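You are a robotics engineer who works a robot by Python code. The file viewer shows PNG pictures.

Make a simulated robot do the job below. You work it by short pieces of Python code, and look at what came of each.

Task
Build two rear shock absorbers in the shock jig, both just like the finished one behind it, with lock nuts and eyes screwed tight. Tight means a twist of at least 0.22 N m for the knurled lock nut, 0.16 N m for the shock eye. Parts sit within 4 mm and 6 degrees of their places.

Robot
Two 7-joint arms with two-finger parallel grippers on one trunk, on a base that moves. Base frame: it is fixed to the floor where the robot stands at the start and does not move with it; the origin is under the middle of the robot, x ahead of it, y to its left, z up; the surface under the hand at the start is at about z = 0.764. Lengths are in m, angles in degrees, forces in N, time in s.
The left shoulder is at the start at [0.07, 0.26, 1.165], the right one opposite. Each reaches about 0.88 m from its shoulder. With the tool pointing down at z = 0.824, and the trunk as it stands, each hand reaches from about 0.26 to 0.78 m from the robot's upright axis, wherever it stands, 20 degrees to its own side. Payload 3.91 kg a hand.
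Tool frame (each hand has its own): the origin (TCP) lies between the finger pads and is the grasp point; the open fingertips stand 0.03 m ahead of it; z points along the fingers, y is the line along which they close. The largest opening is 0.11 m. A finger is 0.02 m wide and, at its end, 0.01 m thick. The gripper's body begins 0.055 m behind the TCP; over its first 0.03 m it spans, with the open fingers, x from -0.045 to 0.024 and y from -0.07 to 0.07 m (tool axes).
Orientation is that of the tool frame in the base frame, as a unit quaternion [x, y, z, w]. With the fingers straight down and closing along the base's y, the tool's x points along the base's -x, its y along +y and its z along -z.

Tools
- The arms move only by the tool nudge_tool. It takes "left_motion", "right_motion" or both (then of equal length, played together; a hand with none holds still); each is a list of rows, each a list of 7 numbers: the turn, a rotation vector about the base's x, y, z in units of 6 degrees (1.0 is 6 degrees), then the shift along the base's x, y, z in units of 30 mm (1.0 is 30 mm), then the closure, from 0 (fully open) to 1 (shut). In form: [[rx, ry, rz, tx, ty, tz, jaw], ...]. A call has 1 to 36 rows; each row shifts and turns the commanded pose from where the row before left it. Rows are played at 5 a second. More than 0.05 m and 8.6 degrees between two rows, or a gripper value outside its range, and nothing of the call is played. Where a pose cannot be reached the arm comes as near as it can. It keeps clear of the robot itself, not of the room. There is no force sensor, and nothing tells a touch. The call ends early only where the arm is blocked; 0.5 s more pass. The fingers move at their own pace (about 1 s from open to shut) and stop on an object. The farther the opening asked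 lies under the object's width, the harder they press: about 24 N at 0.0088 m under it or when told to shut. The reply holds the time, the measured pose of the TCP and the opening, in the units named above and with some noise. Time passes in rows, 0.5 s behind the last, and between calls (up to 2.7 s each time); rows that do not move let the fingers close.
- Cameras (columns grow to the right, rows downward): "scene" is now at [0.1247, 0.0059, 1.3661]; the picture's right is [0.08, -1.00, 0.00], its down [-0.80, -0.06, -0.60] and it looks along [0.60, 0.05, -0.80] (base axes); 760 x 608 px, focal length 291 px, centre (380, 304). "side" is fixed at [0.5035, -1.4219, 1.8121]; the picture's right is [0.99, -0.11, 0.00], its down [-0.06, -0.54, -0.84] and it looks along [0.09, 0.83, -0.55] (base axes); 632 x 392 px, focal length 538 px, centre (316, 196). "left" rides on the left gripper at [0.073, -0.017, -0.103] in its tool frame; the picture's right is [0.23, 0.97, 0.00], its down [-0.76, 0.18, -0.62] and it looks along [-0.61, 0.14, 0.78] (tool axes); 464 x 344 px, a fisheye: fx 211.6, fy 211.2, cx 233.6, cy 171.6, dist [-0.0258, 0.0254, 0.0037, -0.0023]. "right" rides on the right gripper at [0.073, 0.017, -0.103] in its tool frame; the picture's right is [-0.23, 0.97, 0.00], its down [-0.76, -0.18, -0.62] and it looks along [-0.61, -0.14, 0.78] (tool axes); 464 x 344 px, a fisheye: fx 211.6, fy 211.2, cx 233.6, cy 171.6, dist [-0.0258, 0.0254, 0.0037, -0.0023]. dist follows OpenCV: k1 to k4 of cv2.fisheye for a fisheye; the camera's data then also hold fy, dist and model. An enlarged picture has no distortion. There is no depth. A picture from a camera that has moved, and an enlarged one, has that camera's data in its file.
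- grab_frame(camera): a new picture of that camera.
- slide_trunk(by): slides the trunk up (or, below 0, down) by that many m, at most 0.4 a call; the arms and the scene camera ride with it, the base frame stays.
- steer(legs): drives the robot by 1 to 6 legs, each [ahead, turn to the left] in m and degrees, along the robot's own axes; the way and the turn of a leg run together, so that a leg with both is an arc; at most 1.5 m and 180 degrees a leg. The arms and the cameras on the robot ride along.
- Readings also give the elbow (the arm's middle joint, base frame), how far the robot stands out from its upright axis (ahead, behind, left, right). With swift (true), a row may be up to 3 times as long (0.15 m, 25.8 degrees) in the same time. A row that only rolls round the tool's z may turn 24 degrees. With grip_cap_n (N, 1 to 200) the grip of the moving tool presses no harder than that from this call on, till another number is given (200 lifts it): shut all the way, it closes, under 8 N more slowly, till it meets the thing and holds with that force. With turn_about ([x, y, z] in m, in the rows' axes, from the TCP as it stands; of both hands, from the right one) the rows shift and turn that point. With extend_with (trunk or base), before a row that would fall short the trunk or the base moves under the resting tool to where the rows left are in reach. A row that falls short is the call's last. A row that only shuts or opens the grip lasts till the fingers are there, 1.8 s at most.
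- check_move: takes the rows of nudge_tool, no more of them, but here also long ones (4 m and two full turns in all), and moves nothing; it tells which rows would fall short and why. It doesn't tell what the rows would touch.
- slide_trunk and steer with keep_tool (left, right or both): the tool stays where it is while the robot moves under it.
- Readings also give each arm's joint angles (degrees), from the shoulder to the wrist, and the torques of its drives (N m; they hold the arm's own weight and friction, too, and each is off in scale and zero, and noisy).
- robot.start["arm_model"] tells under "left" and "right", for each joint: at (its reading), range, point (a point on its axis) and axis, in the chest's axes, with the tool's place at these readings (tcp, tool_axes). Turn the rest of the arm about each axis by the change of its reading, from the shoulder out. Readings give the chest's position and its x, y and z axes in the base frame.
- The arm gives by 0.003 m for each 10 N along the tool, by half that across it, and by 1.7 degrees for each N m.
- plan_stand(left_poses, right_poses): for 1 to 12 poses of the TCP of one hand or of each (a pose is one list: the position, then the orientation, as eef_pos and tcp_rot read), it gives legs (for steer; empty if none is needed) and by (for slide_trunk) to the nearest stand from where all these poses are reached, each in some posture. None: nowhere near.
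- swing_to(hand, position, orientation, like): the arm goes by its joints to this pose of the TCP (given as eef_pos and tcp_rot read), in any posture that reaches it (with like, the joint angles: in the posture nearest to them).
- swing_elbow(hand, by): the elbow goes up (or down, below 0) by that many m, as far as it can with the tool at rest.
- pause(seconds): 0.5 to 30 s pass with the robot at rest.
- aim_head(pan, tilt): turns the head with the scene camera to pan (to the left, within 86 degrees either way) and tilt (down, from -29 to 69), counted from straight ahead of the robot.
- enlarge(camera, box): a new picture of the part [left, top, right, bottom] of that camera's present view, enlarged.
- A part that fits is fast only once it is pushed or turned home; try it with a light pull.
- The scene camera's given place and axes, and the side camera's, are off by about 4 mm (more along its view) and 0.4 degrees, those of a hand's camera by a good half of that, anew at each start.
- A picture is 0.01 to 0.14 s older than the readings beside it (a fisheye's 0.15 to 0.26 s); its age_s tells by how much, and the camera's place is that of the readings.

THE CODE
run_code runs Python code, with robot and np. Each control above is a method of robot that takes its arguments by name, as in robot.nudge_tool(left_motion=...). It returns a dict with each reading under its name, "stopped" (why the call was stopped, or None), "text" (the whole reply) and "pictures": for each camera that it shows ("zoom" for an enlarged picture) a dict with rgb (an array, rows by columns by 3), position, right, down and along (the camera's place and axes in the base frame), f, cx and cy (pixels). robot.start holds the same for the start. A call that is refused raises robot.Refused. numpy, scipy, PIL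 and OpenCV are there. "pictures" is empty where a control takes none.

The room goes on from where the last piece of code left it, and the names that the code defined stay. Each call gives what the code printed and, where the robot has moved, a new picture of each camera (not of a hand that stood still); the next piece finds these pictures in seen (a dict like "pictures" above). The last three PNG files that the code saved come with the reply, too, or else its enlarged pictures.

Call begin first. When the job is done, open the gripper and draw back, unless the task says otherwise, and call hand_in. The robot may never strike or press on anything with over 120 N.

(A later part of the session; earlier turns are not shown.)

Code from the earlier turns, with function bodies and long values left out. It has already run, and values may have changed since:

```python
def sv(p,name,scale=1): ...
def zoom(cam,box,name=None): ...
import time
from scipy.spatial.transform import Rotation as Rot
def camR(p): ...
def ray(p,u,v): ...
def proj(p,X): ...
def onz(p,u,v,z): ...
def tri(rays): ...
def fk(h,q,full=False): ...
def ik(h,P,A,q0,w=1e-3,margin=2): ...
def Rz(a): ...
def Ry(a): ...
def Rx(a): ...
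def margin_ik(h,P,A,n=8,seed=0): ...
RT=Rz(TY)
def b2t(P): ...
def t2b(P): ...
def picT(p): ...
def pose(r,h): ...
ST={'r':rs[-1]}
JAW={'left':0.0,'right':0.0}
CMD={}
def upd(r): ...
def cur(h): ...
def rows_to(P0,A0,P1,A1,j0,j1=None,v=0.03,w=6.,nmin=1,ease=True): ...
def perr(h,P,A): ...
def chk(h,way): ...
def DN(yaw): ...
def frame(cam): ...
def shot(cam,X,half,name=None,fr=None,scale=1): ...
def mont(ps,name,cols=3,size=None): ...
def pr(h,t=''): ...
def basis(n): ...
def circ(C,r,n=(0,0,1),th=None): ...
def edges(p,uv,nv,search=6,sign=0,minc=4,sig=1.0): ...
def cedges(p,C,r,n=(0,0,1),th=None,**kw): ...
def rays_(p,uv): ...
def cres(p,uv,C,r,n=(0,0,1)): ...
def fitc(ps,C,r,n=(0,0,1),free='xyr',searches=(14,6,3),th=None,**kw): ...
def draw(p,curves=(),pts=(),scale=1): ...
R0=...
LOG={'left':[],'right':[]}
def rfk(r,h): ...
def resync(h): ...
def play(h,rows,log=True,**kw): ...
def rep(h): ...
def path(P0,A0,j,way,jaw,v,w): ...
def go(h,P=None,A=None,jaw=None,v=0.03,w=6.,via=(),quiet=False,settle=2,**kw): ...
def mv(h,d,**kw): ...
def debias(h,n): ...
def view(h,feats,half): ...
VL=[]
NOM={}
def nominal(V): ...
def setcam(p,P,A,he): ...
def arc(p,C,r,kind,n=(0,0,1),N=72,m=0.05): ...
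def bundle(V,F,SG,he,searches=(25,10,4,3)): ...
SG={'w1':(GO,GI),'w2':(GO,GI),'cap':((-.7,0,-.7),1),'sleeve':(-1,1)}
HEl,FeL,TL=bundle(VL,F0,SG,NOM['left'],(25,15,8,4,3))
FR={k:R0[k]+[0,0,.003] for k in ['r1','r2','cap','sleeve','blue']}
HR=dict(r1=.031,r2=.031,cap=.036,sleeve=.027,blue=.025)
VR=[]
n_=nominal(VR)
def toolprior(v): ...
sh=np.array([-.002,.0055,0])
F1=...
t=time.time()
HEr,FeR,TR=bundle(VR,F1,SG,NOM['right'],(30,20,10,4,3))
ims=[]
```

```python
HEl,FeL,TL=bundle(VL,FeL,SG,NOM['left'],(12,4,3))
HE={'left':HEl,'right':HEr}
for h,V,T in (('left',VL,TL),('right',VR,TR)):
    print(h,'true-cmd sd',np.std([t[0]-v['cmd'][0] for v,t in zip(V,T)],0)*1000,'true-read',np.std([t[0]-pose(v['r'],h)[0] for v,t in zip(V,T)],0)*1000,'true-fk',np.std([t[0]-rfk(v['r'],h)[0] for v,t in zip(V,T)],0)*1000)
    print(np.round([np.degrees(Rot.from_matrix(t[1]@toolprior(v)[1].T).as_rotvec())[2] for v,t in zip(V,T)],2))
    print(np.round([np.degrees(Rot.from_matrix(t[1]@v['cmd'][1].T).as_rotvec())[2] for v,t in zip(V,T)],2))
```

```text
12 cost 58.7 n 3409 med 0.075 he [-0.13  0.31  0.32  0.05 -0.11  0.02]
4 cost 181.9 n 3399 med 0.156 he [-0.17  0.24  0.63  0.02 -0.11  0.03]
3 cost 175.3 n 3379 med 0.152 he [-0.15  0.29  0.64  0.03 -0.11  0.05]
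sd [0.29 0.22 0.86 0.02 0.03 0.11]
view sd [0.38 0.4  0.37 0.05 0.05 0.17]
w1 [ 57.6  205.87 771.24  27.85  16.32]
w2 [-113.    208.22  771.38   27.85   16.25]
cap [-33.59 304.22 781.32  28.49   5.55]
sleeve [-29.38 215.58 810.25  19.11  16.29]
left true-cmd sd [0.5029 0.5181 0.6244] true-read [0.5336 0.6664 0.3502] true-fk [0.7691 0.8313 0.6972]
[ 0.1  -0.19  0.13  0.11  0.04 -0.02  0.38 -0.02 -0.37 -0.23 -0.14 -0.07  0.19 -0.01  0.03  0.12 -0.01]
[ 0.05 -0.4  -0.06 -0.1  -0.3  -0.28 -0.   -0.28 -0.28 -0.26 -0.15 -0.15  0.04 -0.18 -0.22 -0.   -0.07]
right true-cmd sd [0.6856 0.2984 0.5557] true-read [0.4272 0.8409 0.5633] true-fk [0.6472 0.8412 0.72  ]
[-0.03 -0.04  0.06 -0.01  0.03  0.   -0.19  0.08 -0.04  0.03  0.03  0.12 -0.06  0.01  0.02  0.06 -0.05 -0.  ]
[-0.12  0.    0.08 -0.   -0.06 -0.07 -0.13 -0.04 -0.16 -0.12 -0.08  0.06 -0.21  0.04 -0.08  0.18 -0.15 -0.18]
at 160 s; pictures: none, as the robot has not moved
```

```python
HE['left']=(HEl[0]+[0,0,0.0003],HEl[1]); HE['right']=(HEr[0]+[0,0,-0.0005],HEr[1])
def tool(h,fr=None,wc=0.55):
    Pr,Ar=cur(h); 
    if fr is not None: Ar=Rot.from_matrix([Ar,camR(fr)@NOM[h][1].T]).mean().as_matrix()
    return (1-wc)*Pr+wc*CMD[h][0],Ar
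def snap(h,X,half,name=None,wc=0.55):
    fr=frame(h); T=tool(h,fr,wc); p=shot(h,X,half,fr=setcam(fr,*T,HE[h])); q=setcam(p,*T,HE[h])
    if name: sv(q,name)
    return q
DL=[]
for P,A in [((-0.06,0.40,0.97),DN(0)),((-0.04,0.36,0.97),DN(-90)@Ry(10)),((-0.03,0.46,0.97),DN(90)@Ry(10))]:
    go('left',P,A,w=8)
    DL.append([snap('left',X,hf) for X,hf in [((-0.10,0.427,0.79),0.04),((-0.0,0.427,0.79),0.05),((0.09,0.427,0.79),0.045)]])
mont(sum(DL,[]),'z1.png',3)
```

```text
left cmd [-60. 400. 970.] read-cmd [ 2.1  1.3 -2. ] fk-cmd [ 3.   1.6 -0.7] deg [0.  0.  0.2] w 0.1099 q [110.9, 59.4, -127.7, 121.0, -67.9, -0.9, -30.8]
left cmd [-40. 360. 970.] read-cmd [ 1.5  0.7 -2.1] fk-cmd [1.7 1.  0.2] deg [0.13 0.19 0.17] w 0.1099 q [108.4, 58.8, -124.9, 117.8, -60.5, 5.1, -122.5]
left cmd [-30. 460. 970.] read-cmd [ -5.8 -73.   -0.1] fk-cmd [ -5.8 -73.8  -0.9] deg [  0.27  -0.32 130.96] w 0.1099 q [119.3, 49.0, -146.3, 111.4, -51.6, 16.1, -172.7]
at 167 s; pictures: scene, left, side, z1.png
```

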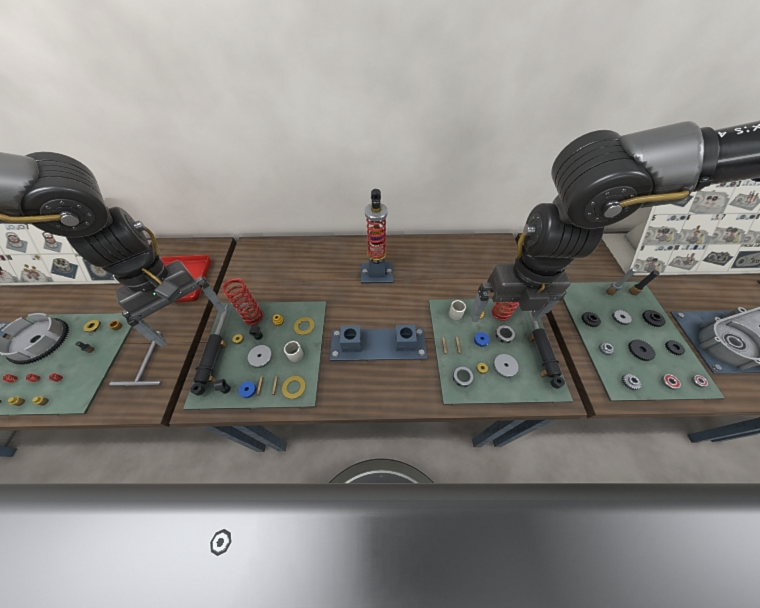

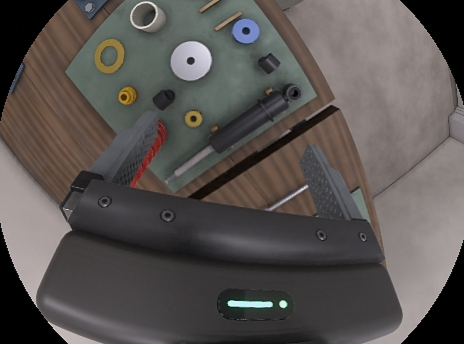

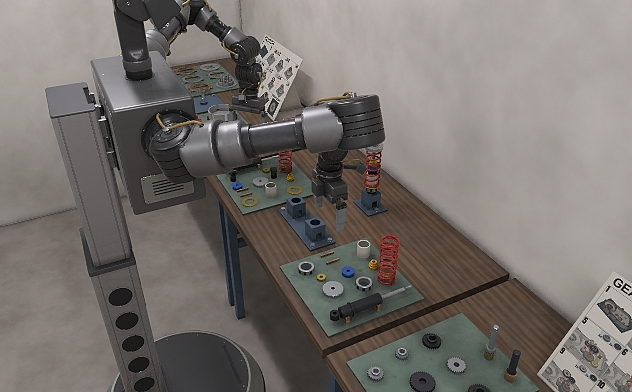

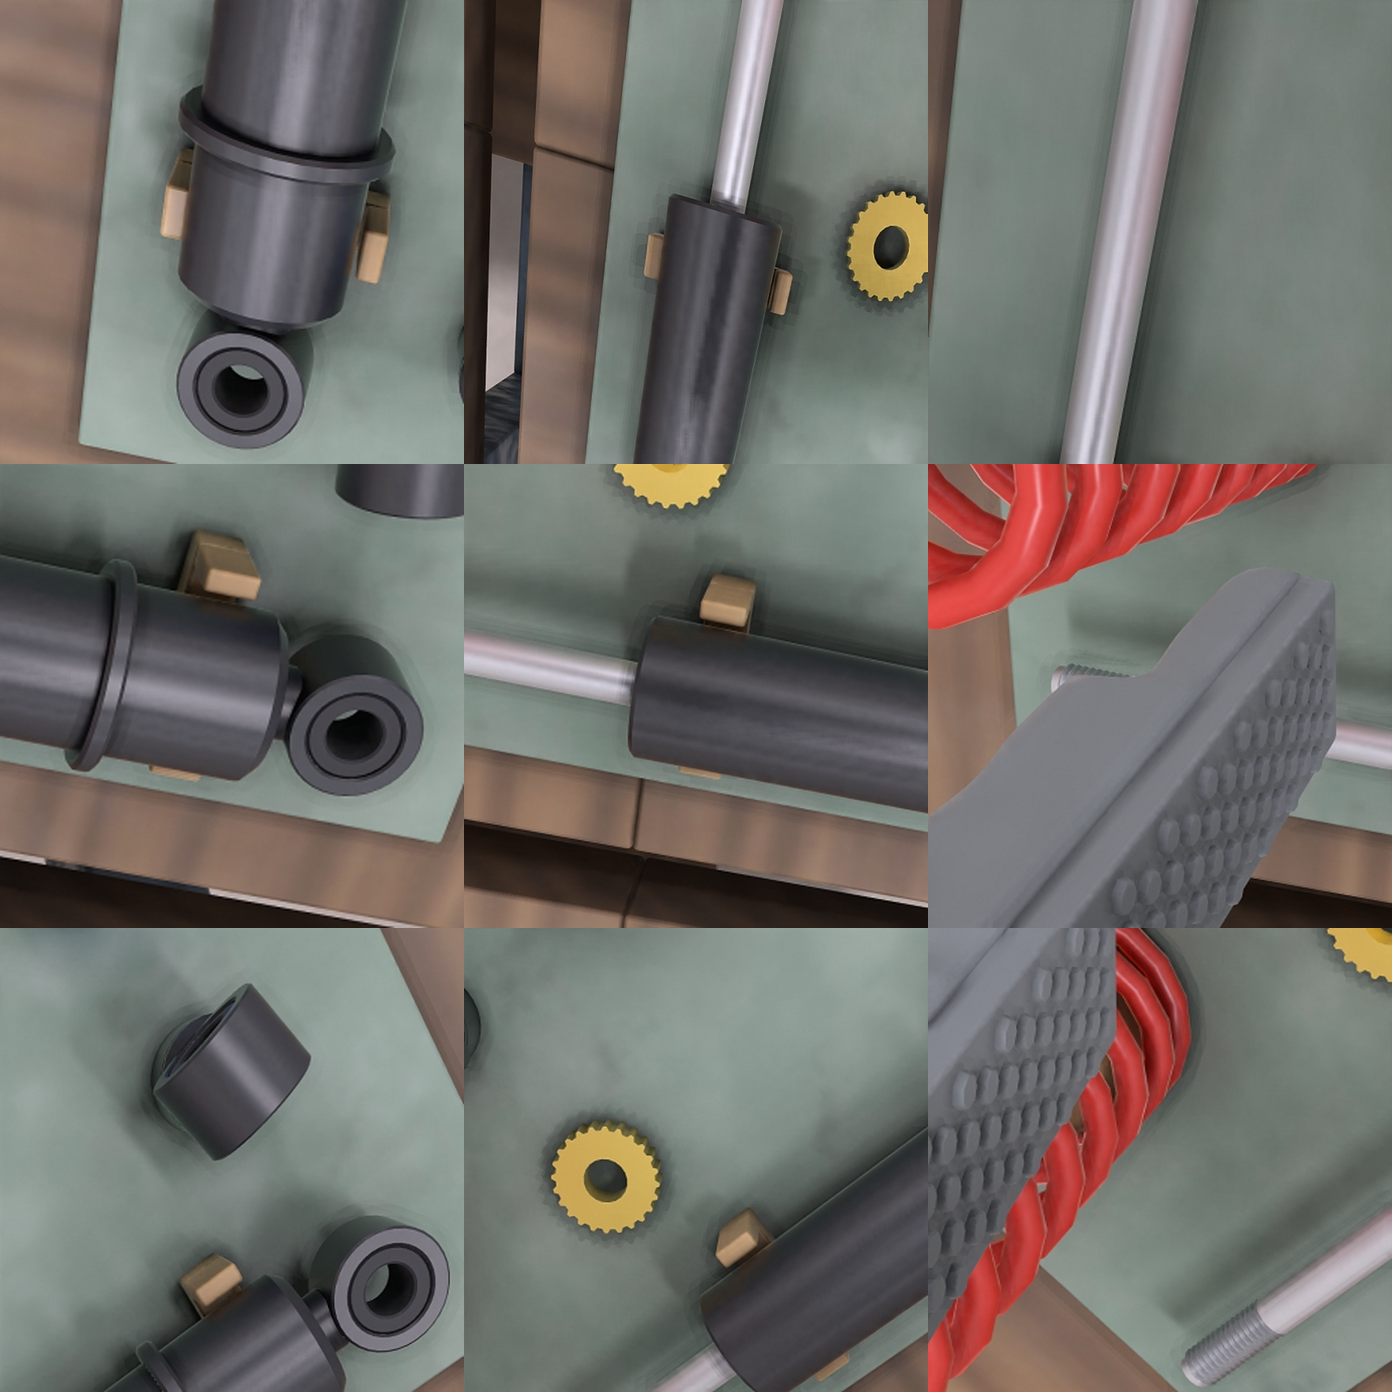

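```python
print(ST['r']['text'][:900])
LOG['left'].pop(); resync('left')
class Short(Exception): pass
def play(h,rows,log=True,tol=0.007,tolr=4,**kw):
    r=None
    for i in range(0,len(rows),36):
        blk=[[float(x) for x in q] for q in rows[i:i+36]]
        r=upd(robot.nudge_tool(**{h+'_motion':blk},**kw)); P,A=CMD[h]
        for q in blk:
            P=P+RT.T@np.array(q[3:6])*0.03; A=Rot.from_rotvec(RT.T@np.radians(np.array(q[:3])*6)).as_matrix()@A
        CMD[h]=(P,A); JAW[h]=blk[-1][6]; e=perr(h,P,A); first=r['text'].split('\n')[0]
        if not first.startswith('time_s'): print('NOTE:',r['text'].split('time_s')[0])
        if r['stopped'] or np.linalg.norm(e[0])>tol*1000 or np.linalg.norm(e[1])>tolr:
            print('SHORT',h,r['stopped'],e); print(r['text']); resync(h); raise Short()
        if log: LOG[h].append(dict(r={k:v for k,v in r.items() if k not in('pictures','text')},cmd=CMD[h]))
    return r
def yawof(A): return np.degrees(np.arctan2(A[0,1],-A[1,1]))
def path(P0,A0,j,way,jaw,v,w):
    rows=[]
    for k,(p,a) in enumerate(way):
        p=P0 if p is None else np.array(p,float); a=A0 if a is None else a
        j1=jaw if (jaw is not None and k==len(way)-1) else j
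        if A0[2,2]<-.7 and a[2,2]<-.7 and abs(yawof(a)-yawof(A0))>120:
            m=((P0+p)/2,DN((yawof(a)+yawof(A0))/2)); rows+=rows_to(P0,A0,*m,j,j,v,w,ease=False); P0,A0=m
        rows+=rows_to(P0,A0,p,a,j,j1,v,w); P0,A0,j=p,a,j1
    return rows
print(yawof(DN(30)),yawof(CMD['left'][1]))
DL=DL[:2]
for P,A in [((0.0,0.43,0.98),DN(-20)),((0.0,0.45,0.97),DN(90)@Ry(10)),((0.05,0.42,0.98),DN(0))]:
    go('left',P,A,w=8)
    DL.append([snap('left',X,hf) for X,hf in [((-0.10,0.427,0.79),0.04),((-0.0,0.427,0.79),0.05),((0.10,0.427,0.79),0.045)]])
mont(sum(DL[2:],[]),'z1.png',3)
```

```text
time_s: 167.0
left_eef_pos: [0.4479, 0.3425, 0.9699]
left_tcp_rot: [-0.513, 0.854, -0.042, -0.075]
left_grip_width: 0.1099
left_joint angles: [119.3, 49.0, -146.3, 111.4, -51.6, 16.1, -172.7]
left_joint torques: [17.24, -3.48, 7.75, -2.48, -0.35, 0.18, -0.13]
left_elbow: [0.2785, 0.434, 1.3705]
left hand out of reach, approached as far as the arm can: row 8 (row 8: joint 3, 7 at its end (1 is at the shoulder); short by 0.005 m and 8.0 degrees)
right_eef_pos: [0.6636, -0.2557, 0.9994]
right_tcp_rot: [0.983, 0.184, 0.001, 0.0]
right_grip_width: 0.1102
right_joint angles: [108.5, 35.1, -117.9, 124.9, -67.7, 2.9, -4.5]
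right_joint torques: [23.37, -1.27, 8.33, 0.96, -0.02, -0.17, -0.1]
right_elbow: [0.6843, -0.4715, 1.3519]
left joints allow a turn about the tool's z of: [0.0, -350.0]
trunk travel left (down, up): [-0.774, 0.166]
robot x, y, heading: [0.1705, -0.1792, 20.1]
stands out: [0.53
29.999999999999996 -139.03907546009847
left cmd [  0. 430. 980.] read-cmd [-2.  -0.9 -0.8] fk-cmd [-1.2  0.  -1.6] deg [0.25 0.03 0.26] w 0.1099 q [107.5, 57.7, -120.7, 106.3, -72.5, 4.3, -62.0]
left cmd [ -0. 450. 970.] read-cmd [-1.   0.2 -0.1] fk-cmd [-0.2 -0.7 -0.5] deg [0.11 0.25 0.21] w 0.1099 q [104.5, 54.6, -120.6, 105.6, -77.6, -3.1, 50.5]
left cmd [ 50. 420. 980.] read-cmd [-1.1 -0.9 -0.8] fk-cmd [-1.6 -1.5 -0.2] deg [ 0.23 -0.04 -0.02] w 0.1099 q [108.0, 49.6, -125.5, 95.3, -67.5, 9.4, -45.0]
at 177 s; pictures: scene, left, side, z1.png
```

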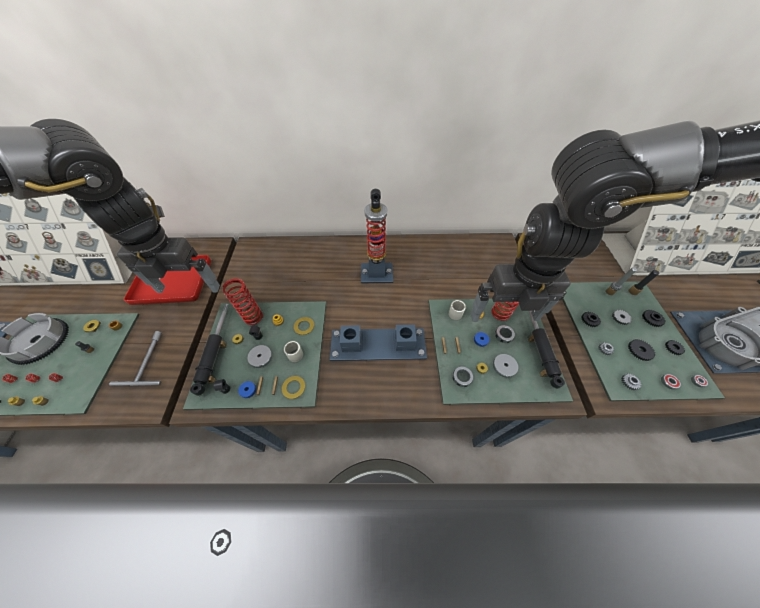

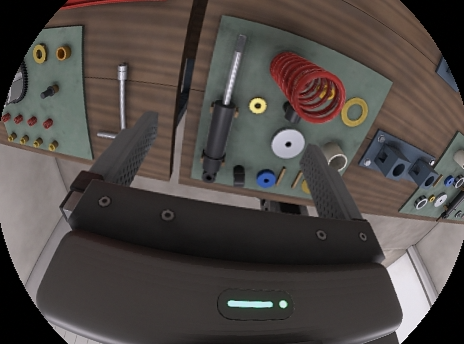

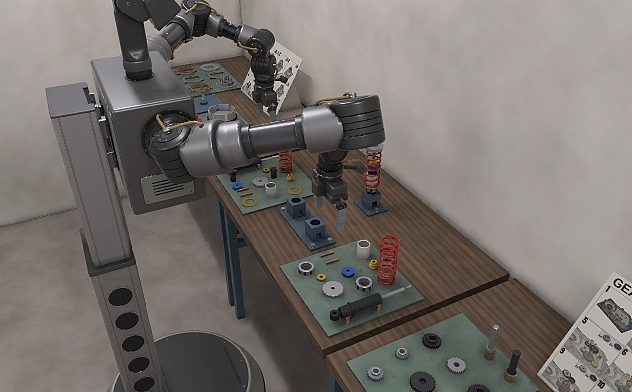

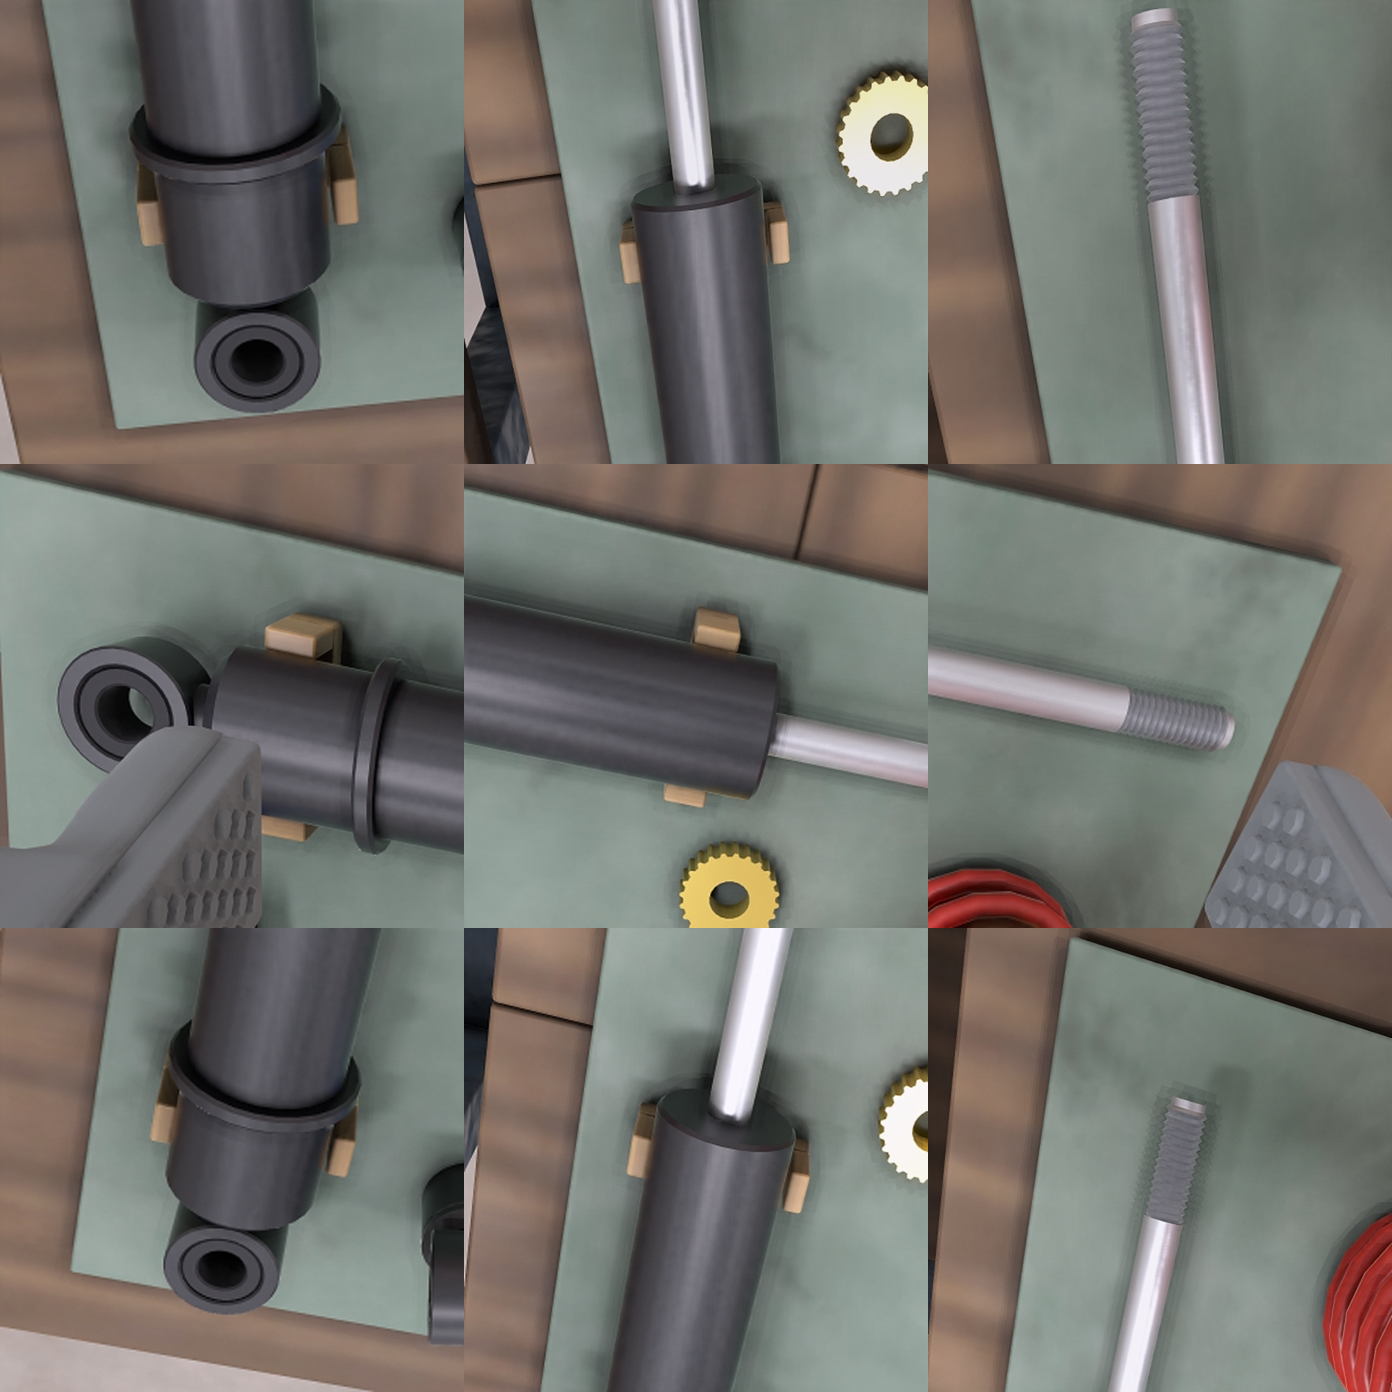

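```python
def T3(*obs):
    X,e=tri([ray(p,u,v) for p,u,v in obs]); print((X*1000).round(1),np.round(np.array(e)*1000,1)); return X
eyeT=T3((DL[0][0],241,390),(DL[1][0],353,271),(DL[2][0],257,361),(DL[3][0],123,246),(DL[4][0],221,342))
bt=T3((DL[2][1],232,190),(DL[4][1],269,189),(DL[3][1],308,271),(DL[1][1],173,218))
tip=T3((DL[2][2],226,13),(DL[3][2],306,268),(DL[4][2],262,174))
ths=T3((DL[2][2],246,199),(DL[3][2],197,247),(DL[4][2],235,290))
def sil(p,A,B,r,N=20):
    A=np.array(A);B=np.array(B); n=(B-A)/np.linalg.norm(B-A); w=p['position']-A; w=w-n*(w@n); D=np.linalg.norm(w); w/=D; t=np.cross(n,w); c=r/D; s=np.sqrt(1-c*c)
    L=A+np.outer(np.linspace(0,1,N),B-A)
    return [(L+r*(c*w+k*s*t),c*w+k*s*t) for k in (1,-1)]
def dmodel(p,E,ax,ey,D):
    out=[circ(E+ey*D['ew']/2,D['er'],ey),circ(E-ey*D['ew']/2,D['er'],ey)[::3]]
    for s0,s1,r in [(D['b0'],D['b1'],D['rb']),(D['f0'],D['f1'],D['rf']),(D['b1'],D['tip'],D['rr'])]:
        out+=[circ(E+ax*s0,r,ax)[::2],circ(E+ax*s1,r,ax)[::2]]+[x[0] for x in sil(p,E+ax*s0,E+ax*s1,r,40)]
    return out
ax=tip-bt; ax[2]=0; ax/=np.linalg.norm(ax); E=eyeT.copy(); E[2]=bt[2]
print(ax,(bt-E)@ax,(tip-E)@ax,(ths-E)@ax,eyeT[2]-bt[2])
DM=dict(ew=2*(eyeT[2]-bt[2]),er=.013,b0=.016,b1=(bt-E)@ax,rb=.016,f0=.046,f1=.049,rf=.019,tip=(tip-E)@ax,rr=.005)
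mont([draw(p,dmodel(p,E,ax,np.array([0,0,1.]),DM)) for p in [DL[0][0],DL[1][0],DL[3][0],DL[3][1],DL[2][1],DL[3][2]]],'z1.png',3)
```

```text
[-122.5  424.5  799.8] [2.1 0.8 0.3 0.6 1.4]
[ 16.3 424.4 792.5] [1.3 1.1 1.7 0.4]
[118.2 425.7 793.2] [0.9 2.  1.9]
[ 94.2 425.5 792.6] [0.9 1.3 1.2]
[0.9999 0.0124 0.    ] 0.13884819201837456 0.24069625388315868 0.2167113755622892 0.007303771127626479
at 177 s; pictures: z1.png
```

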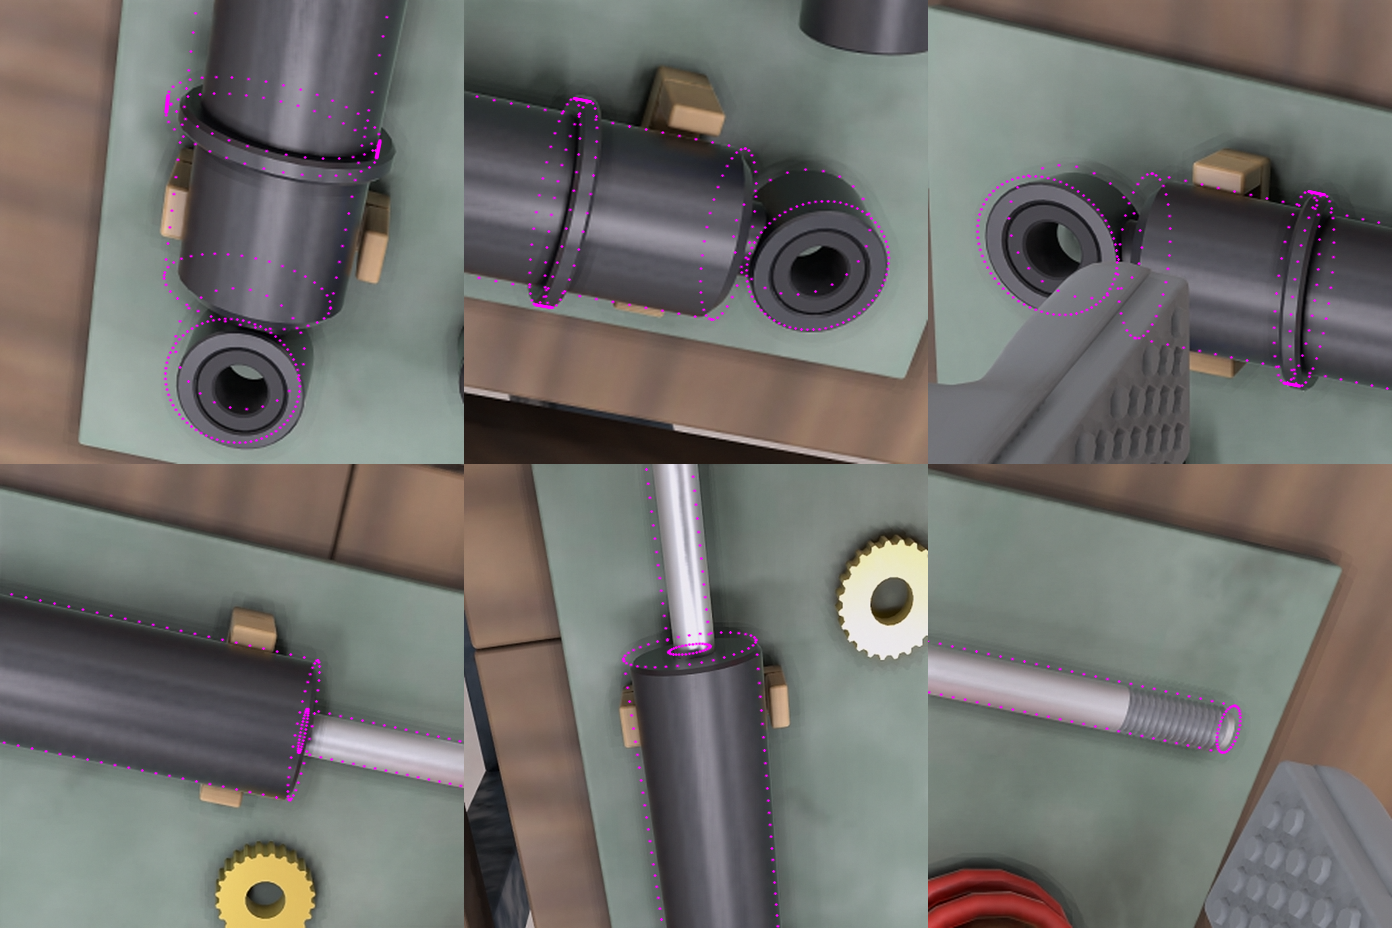

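```python
JL=[]
for P,A in [((-0.05,0.07,0.93),DN(0)),((0.0,0.04,0.92),DN(80)),((0.02,0.07,0.92),DN(160)),((0.0,0.06,0.92),DN(-80))]:
    go('left',P,A,w=8,via=[((-0.05,0.25,0.99),None)] if not JL else ())
    JL.append([snap('left',X,hf) for X,hf in [((0,0.07,0.81),0.045),((0,-0.07,0.81),0.045)]])
mont([j[0] for j in JL]+[j[1] for j in JL],'z1.png',4)
```

```text
left cmd [-50.  70. 930.] read-cmd [-1.5 -1.6 -0.6] fk-cmd [-1.9 -3.3  0.2] deg [ 0.23 -0.04  0.09] w 0.1099 q [95.5, 7.9, -113.8, 111.5, -66.8, -3.2, 13.0]
left cmd [  0.  40. 920.] read-cmd [-1.  -0.4 -1.1] fk-cmd [-2.  -1.3 -1.2] deg [-0.01  0.26  0.03] w 0.1099 q [91.9, 4.7, -110.5, 95.4, -69.7, 0.2, 81.5]
left cmd [ 20.  70. 920.] read-cmd [-1.3 -1.1 -1.5] fk-cmd [-0.9 -0.2 -0.7] deg [-0.21  0.08  0.03] w 0.1099 q [91.5, 9.4, -108.5, 94.6, -71.6, 0.1, 155.9]
left cmd [ -0.  60. 920.] read-cmd [-1.8 -3.  -0.4] fk-cmd [-1.7 -2.9 -0.3] deg [ 0.38 -0.28 -0.23] w 0.1099 q [103.9, 1.3, -128.8, 101.1, -50.3, 6.7, -71.9]
at 193 s; pictures: scene, left, side, z1.png
```

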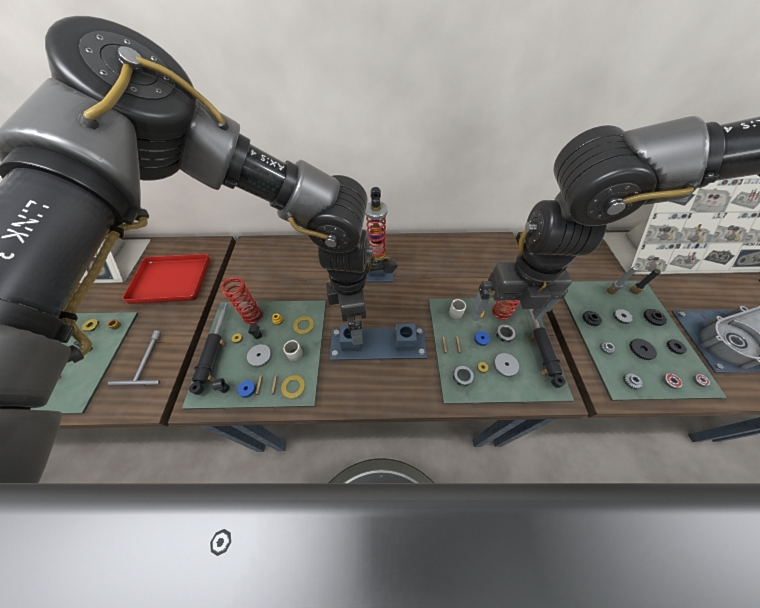

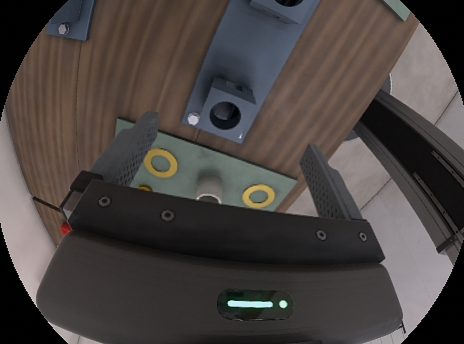

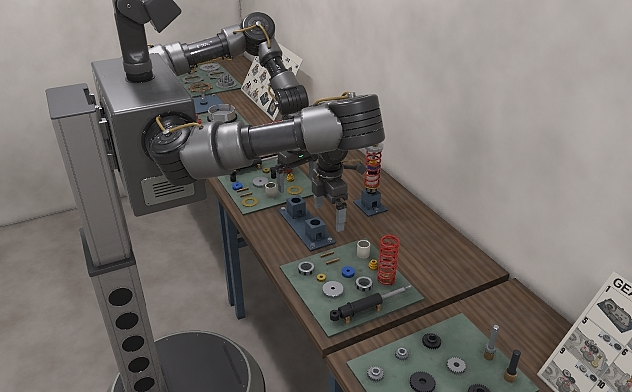

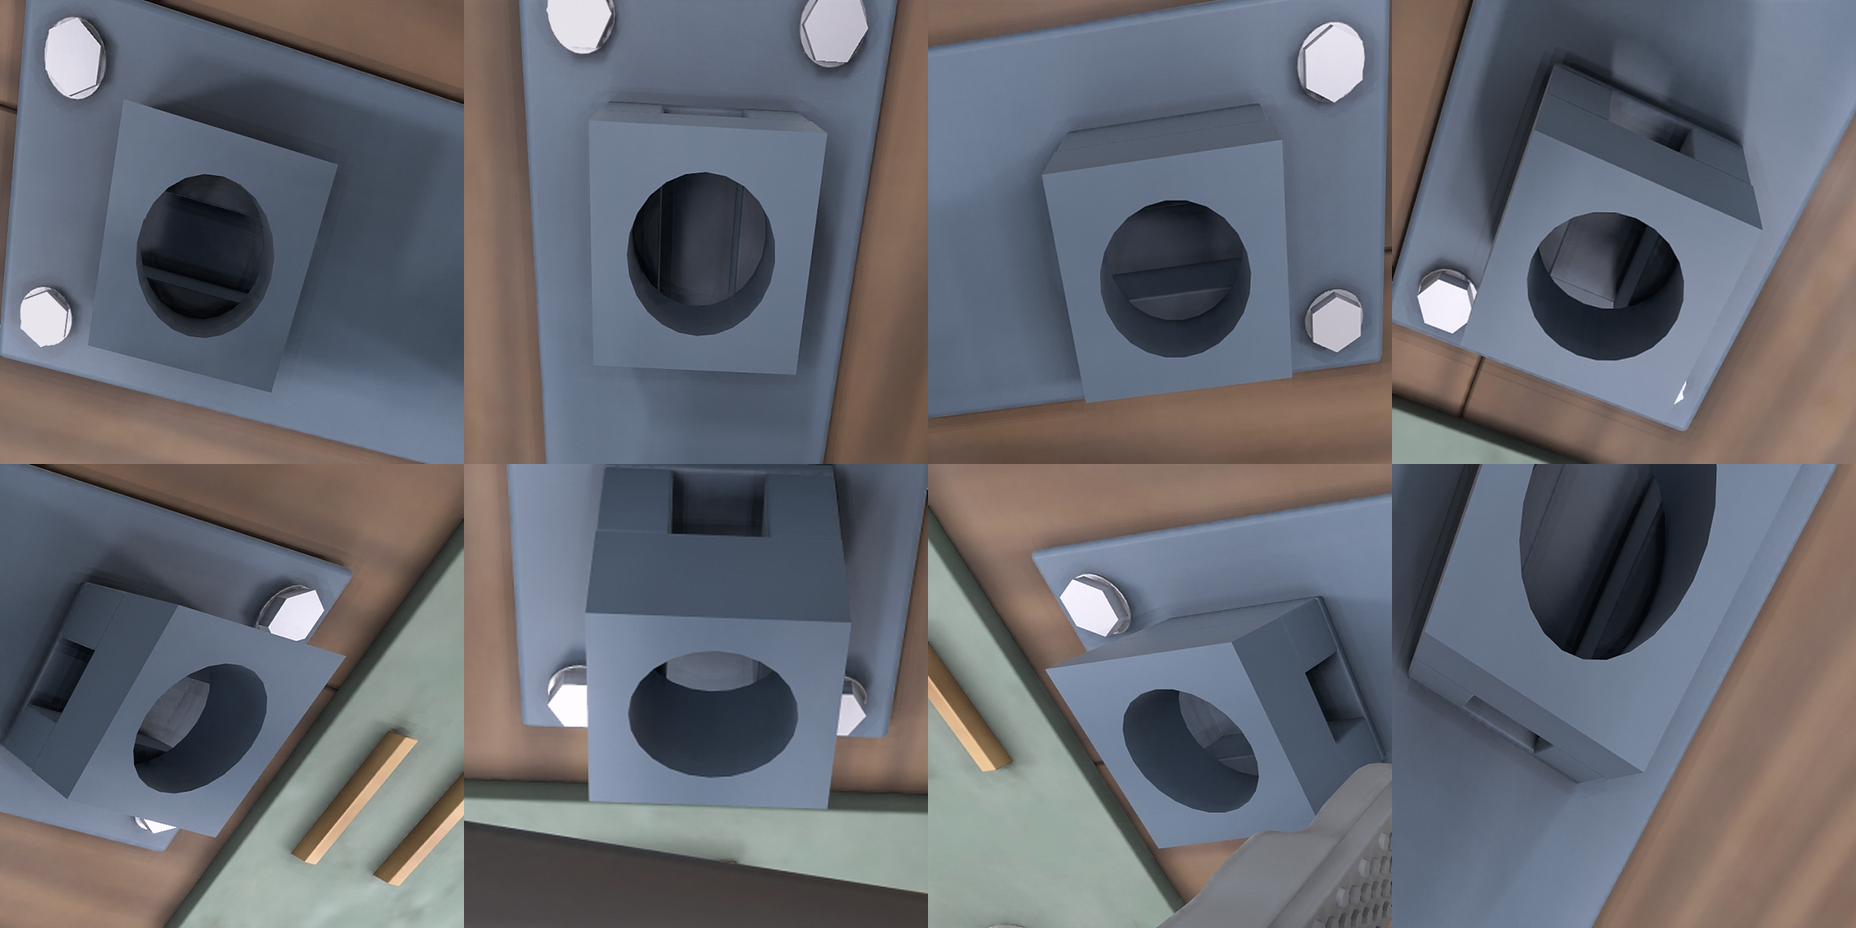

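```python
c0=CMD['left'][0].copy(); debias('left',7); dp=CMD['left'][0]-c0
for j in JL+DL[2:]:
    for p in j: p['position']=p['position']+0.55*dp
a,b,c=JL[0][0],JL[1][0],JL[2][0]
K=np.array([T3((a,123,99),(b,363,133),(c,364,377)),T3((a,337,163),(b,333,374),(c,159,403)),T3((a,273,392),(b,130,365),(c,114,175)),T3((a,89,345),(b,125,121),(c,354,141))])
print(K.mean(0), np.degrees(np.arctan2(*((K[0]+K[1]-K[2]-K[3])[[1,0]]))), np.degrees(np.arctan2(*((K[0]+K[3]-K[2]-K[1])[[1,0]])))-90)
SL,e,E_=fitc([j[0] for j in JL],K.mean(0),0.0165,free='xyzr',searches=(20,10,4),sign=1); print(SL*1000,e)
SR,e,E2=fitc([j[1] for j in JL],K.mean(0)-[0,.14,0],0.0165,free='xyzr',searches=(30,15,8,4),sign=1); print(SR*1000,e)
print('slot')
b1=JL[1][1]; yf=SR[1]+0.026
def ony(p,u,v,y):
    o,d=ray(p,u,v); return o+d*(y-o[1])/d[1]
for u,v in [(669-464,533-464),(765-464,536-464),(673-464,472-464),(763-464,474-464),(587-464,613-464),(850-464,623-464)]: print(ony(b1,u,v,yf)*1000)
mont([draw(j[0],[circ(SL[:3],SL[3])]) for j in JL]+[draw(j[1],[circ(SR[:3],SR[3])]) for j in JL],'z1.png',4,size=300)
```

```text
debias [-1.39 -1.1  -0.76] [0.139 0.036 0.053]
[ 25.3  97.8 820.3] [1.2 0.6 1. ]
[ 25.8  49.7 820.6] [1.3 0.3 1.1]
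[-22.5  48.9 819.9] [1.3 0.4 1. ]
[-22.8  97.3 820.1] [1.3 0.7 0.9]
[0.0015 0.0734 0.8202] 0.7886591285413638 0.4412909496949169
[  1.7971  73.9614 821.6711  16.1596] 0.2333853000229475
[  2.3003 -65.1801 823.1365  15.9989] 0.06487186851302865
slot
[ -7.6642 -39.1801 800.5996]
[ 10.6226 -39.1801 800.0457]
[ -7.5952 -39.1801 778.9725]
[ 10.6383 -39.1801 778.0335]
[-21.1647 -39.1801 826.3689]
[ 25.1845 -39.1801 825.7137]
at 193 s; pictures: z1.png
```

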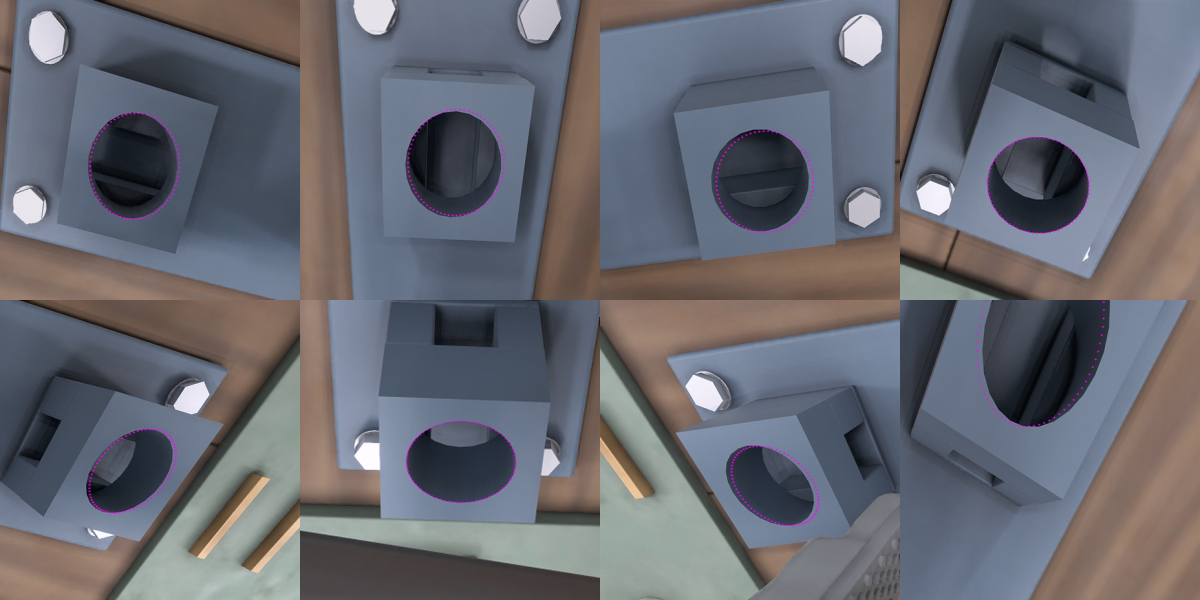

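```python
FV=[]
go('left',(0.0,0.10,0.97),DN(140),w=8)
for P,A in [((0.10,0.10,1.0),Rz(-25)@Ry(-45)@DN(180)),((0.10,0.10,0.90),Rz(-25)@Ry(-45)@DN(180))]:
    print(chk('left',[(P,A)]))
    go('left',P,A,w=8)
    FV.append([snap('left',(0.237,0.005,z),0.045) for z in (0.84,0.91,0.98,1.04)])
mont(sum(FV,[]),'z1.png',4)
```

```text
left cmd [ -0. 100. 970.] read-cmd [-0.4 -0.1  0.4] fk-cmd [-0.4 -0.5 -0.7] deg [-0.26  0.02  0.36] w 0.1099 q [99.0, 14.4, -109.6, 106.0, -70.8, 3.8, 142.0]
every row is in reach
left cmd [ 100.  100. 1000.] read-cmd [-1.6 -1.8 -1.2] fk-cmd [-1.5 -1.2 -2.4] deg [-0.18  0.28  0.17] w 0.1099 q [92.3, 29.0, -107.5, 115.4, -46.8, -42.7, 139.6]
every row is in reach
left cmd [100. 100. 900.] read-cmd [-0.3 -2.7  0.8] fk-cmd [ 0.5 -2.1  0.1] deg [-0.1   0.36  0.06] w 0.1099 q [79.5, 28.9, -112.2, 106.7, -26.4, -47.2, 120.0]
at 203 s; pictures: scene, left, side, z1.png
```

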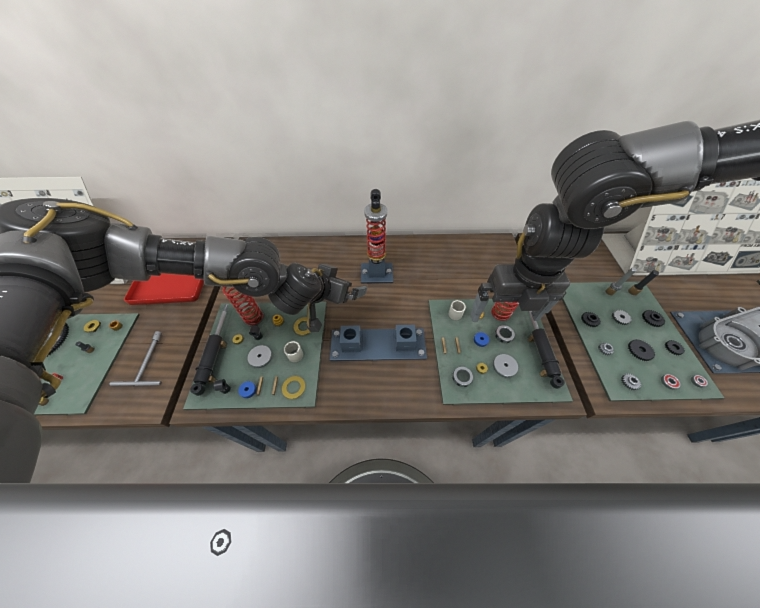

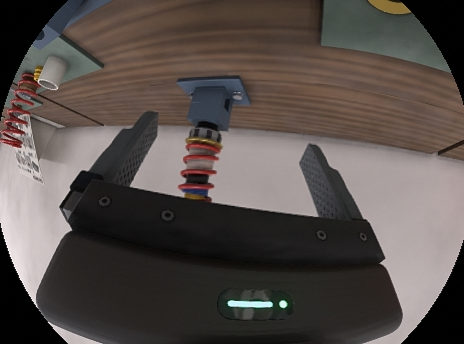

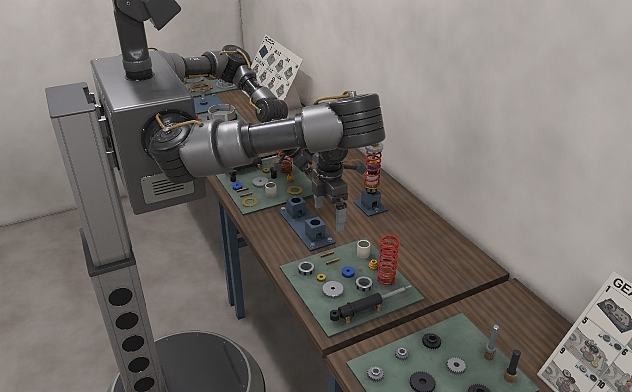

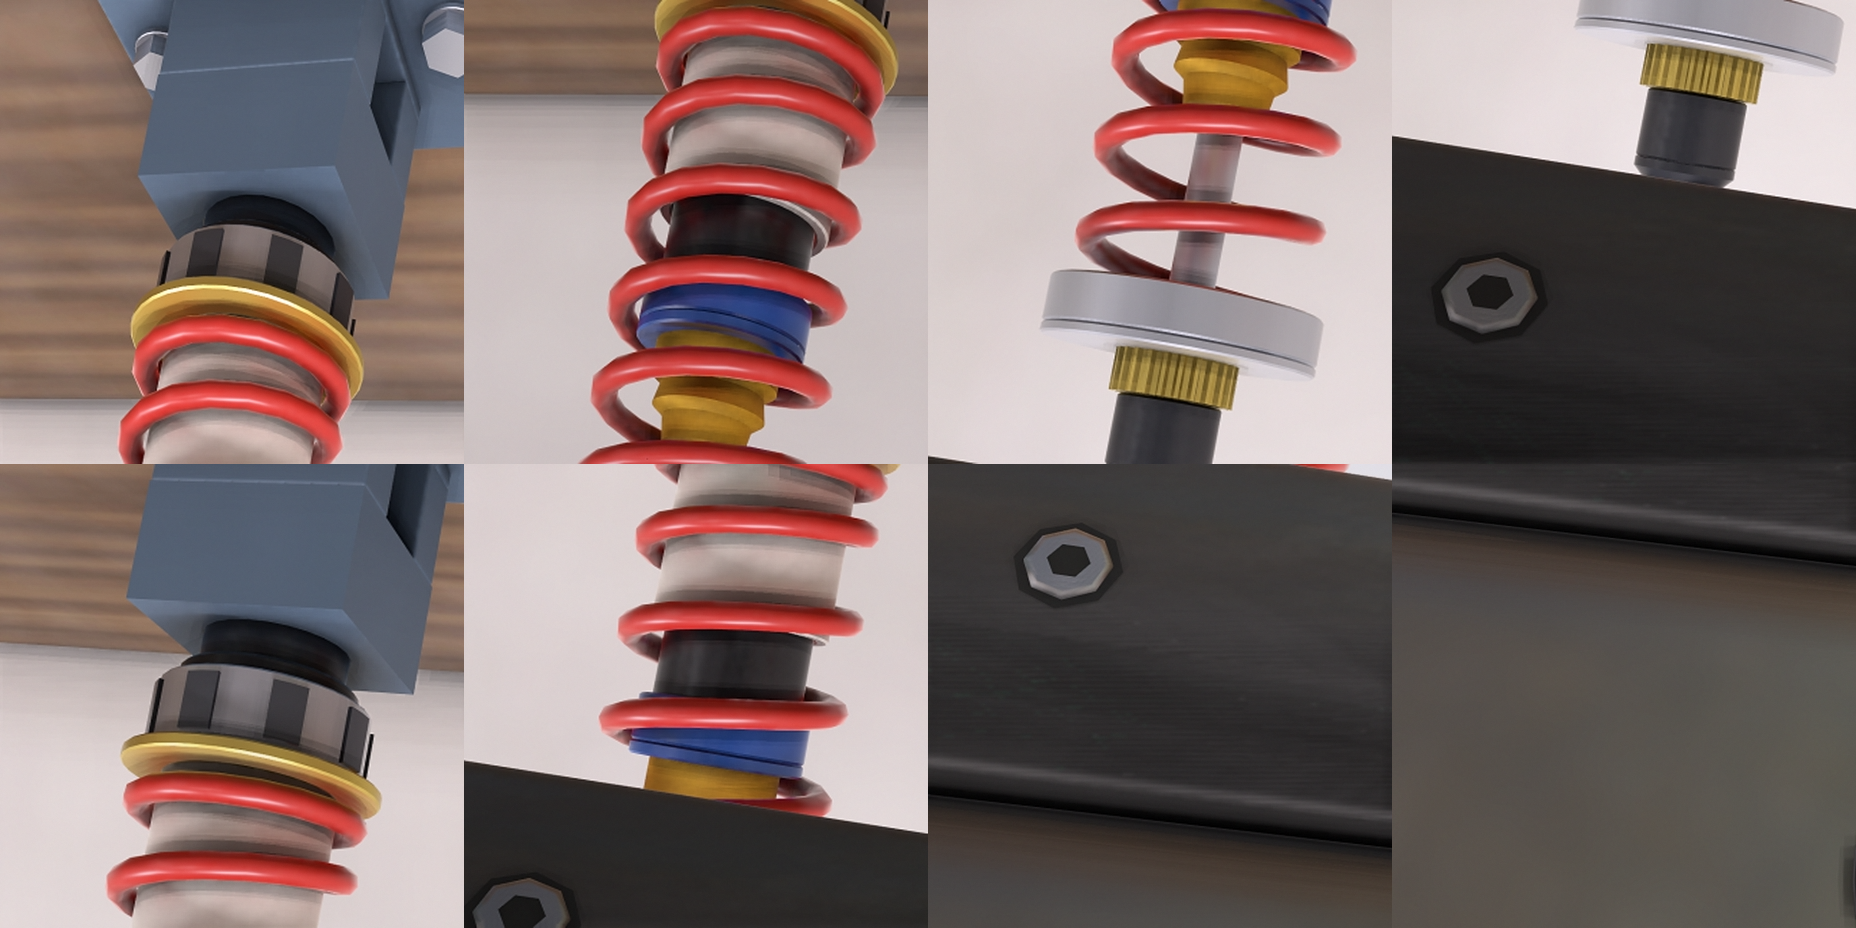

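```python
pz=snap('left',(0.237,0.005,0.852),0.032); sv(pz,'z2.png',2)
a,b=FV[0][0],FV[1][0]
k1=T3((a,139,176),(b,127,598-464)); k2=T3((a,335,167),(b,340,608-464)); k3=T3((a,389,298),(b,415,693-464))
FC=(k1+k3)/2; print(FC)
def hz(p,u,v,r,C=None):
    C=FC if C is None else C
    o,d=ray(p,u,v); w=o[:2]-C[:2]; A=d[:2]@d[:2]; B=w@d[:2]; D=B*B-A*(w@w-r*r); t=(-B-np.sqrt(max(D,0)))/A; return round((o+t*d)[2]*1000,1)
print('flange',hz(b,268,652-464,.019),'ring',hz(b,262,667-464,.023),hz(b,255,733-464,.023),'washer',hz(b,252,736-464,.028),hz(b,250,755-464,.028))
c=FV[1][1]; print('blue',hz(c,720-464,730-464,.0187),hz(c,716-464,767-464,.0187),'sleeve top',hz(c,828-464,643-464,.019))
c=FV[0][2]; print('cap',hz(c,1186-928,281,.029),hz(c,1182-928,335,.029),'nut',hz(c,1176-928,350,.0125),hz(c,1171-928,397,.0125))
go('left',(0.10,0.10,1.06),None)
FV.append([snap('left',(0.237,0.005,z),0.04) for z in (0.92,0.98,1.04)])
mont(FV[2],'z1.png',3)
```

```text
[237.8 -26.2 817.8] [1.2 1.2]
[238.   22.8 817.3] [1.3 1.3]
[287.5  23.6 817.2] [1. 1.]
[ 0.2626 -0.0013  0.8175]
flange 825.0 ring 829.8 844.0 washer 846.1 850.0
blue 917.3 925.0 sleeve top 893.9
cap 989.0 999.8 nut 1001.9 1011.8
left cmd [ 100.  100. 1060.] read-cmd [ 1.  -1.1 -1.7] fk-cmd [ 0.7 -1.5 -0.8] deg [-0.28  0.32  0.12] w 0.1099 q [99.3, 28.9, -104.1, 117.9, -55.1, -36.8, 147.3]
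at 205 s; pictures: scene, left, side, z2.png, z1.png
```

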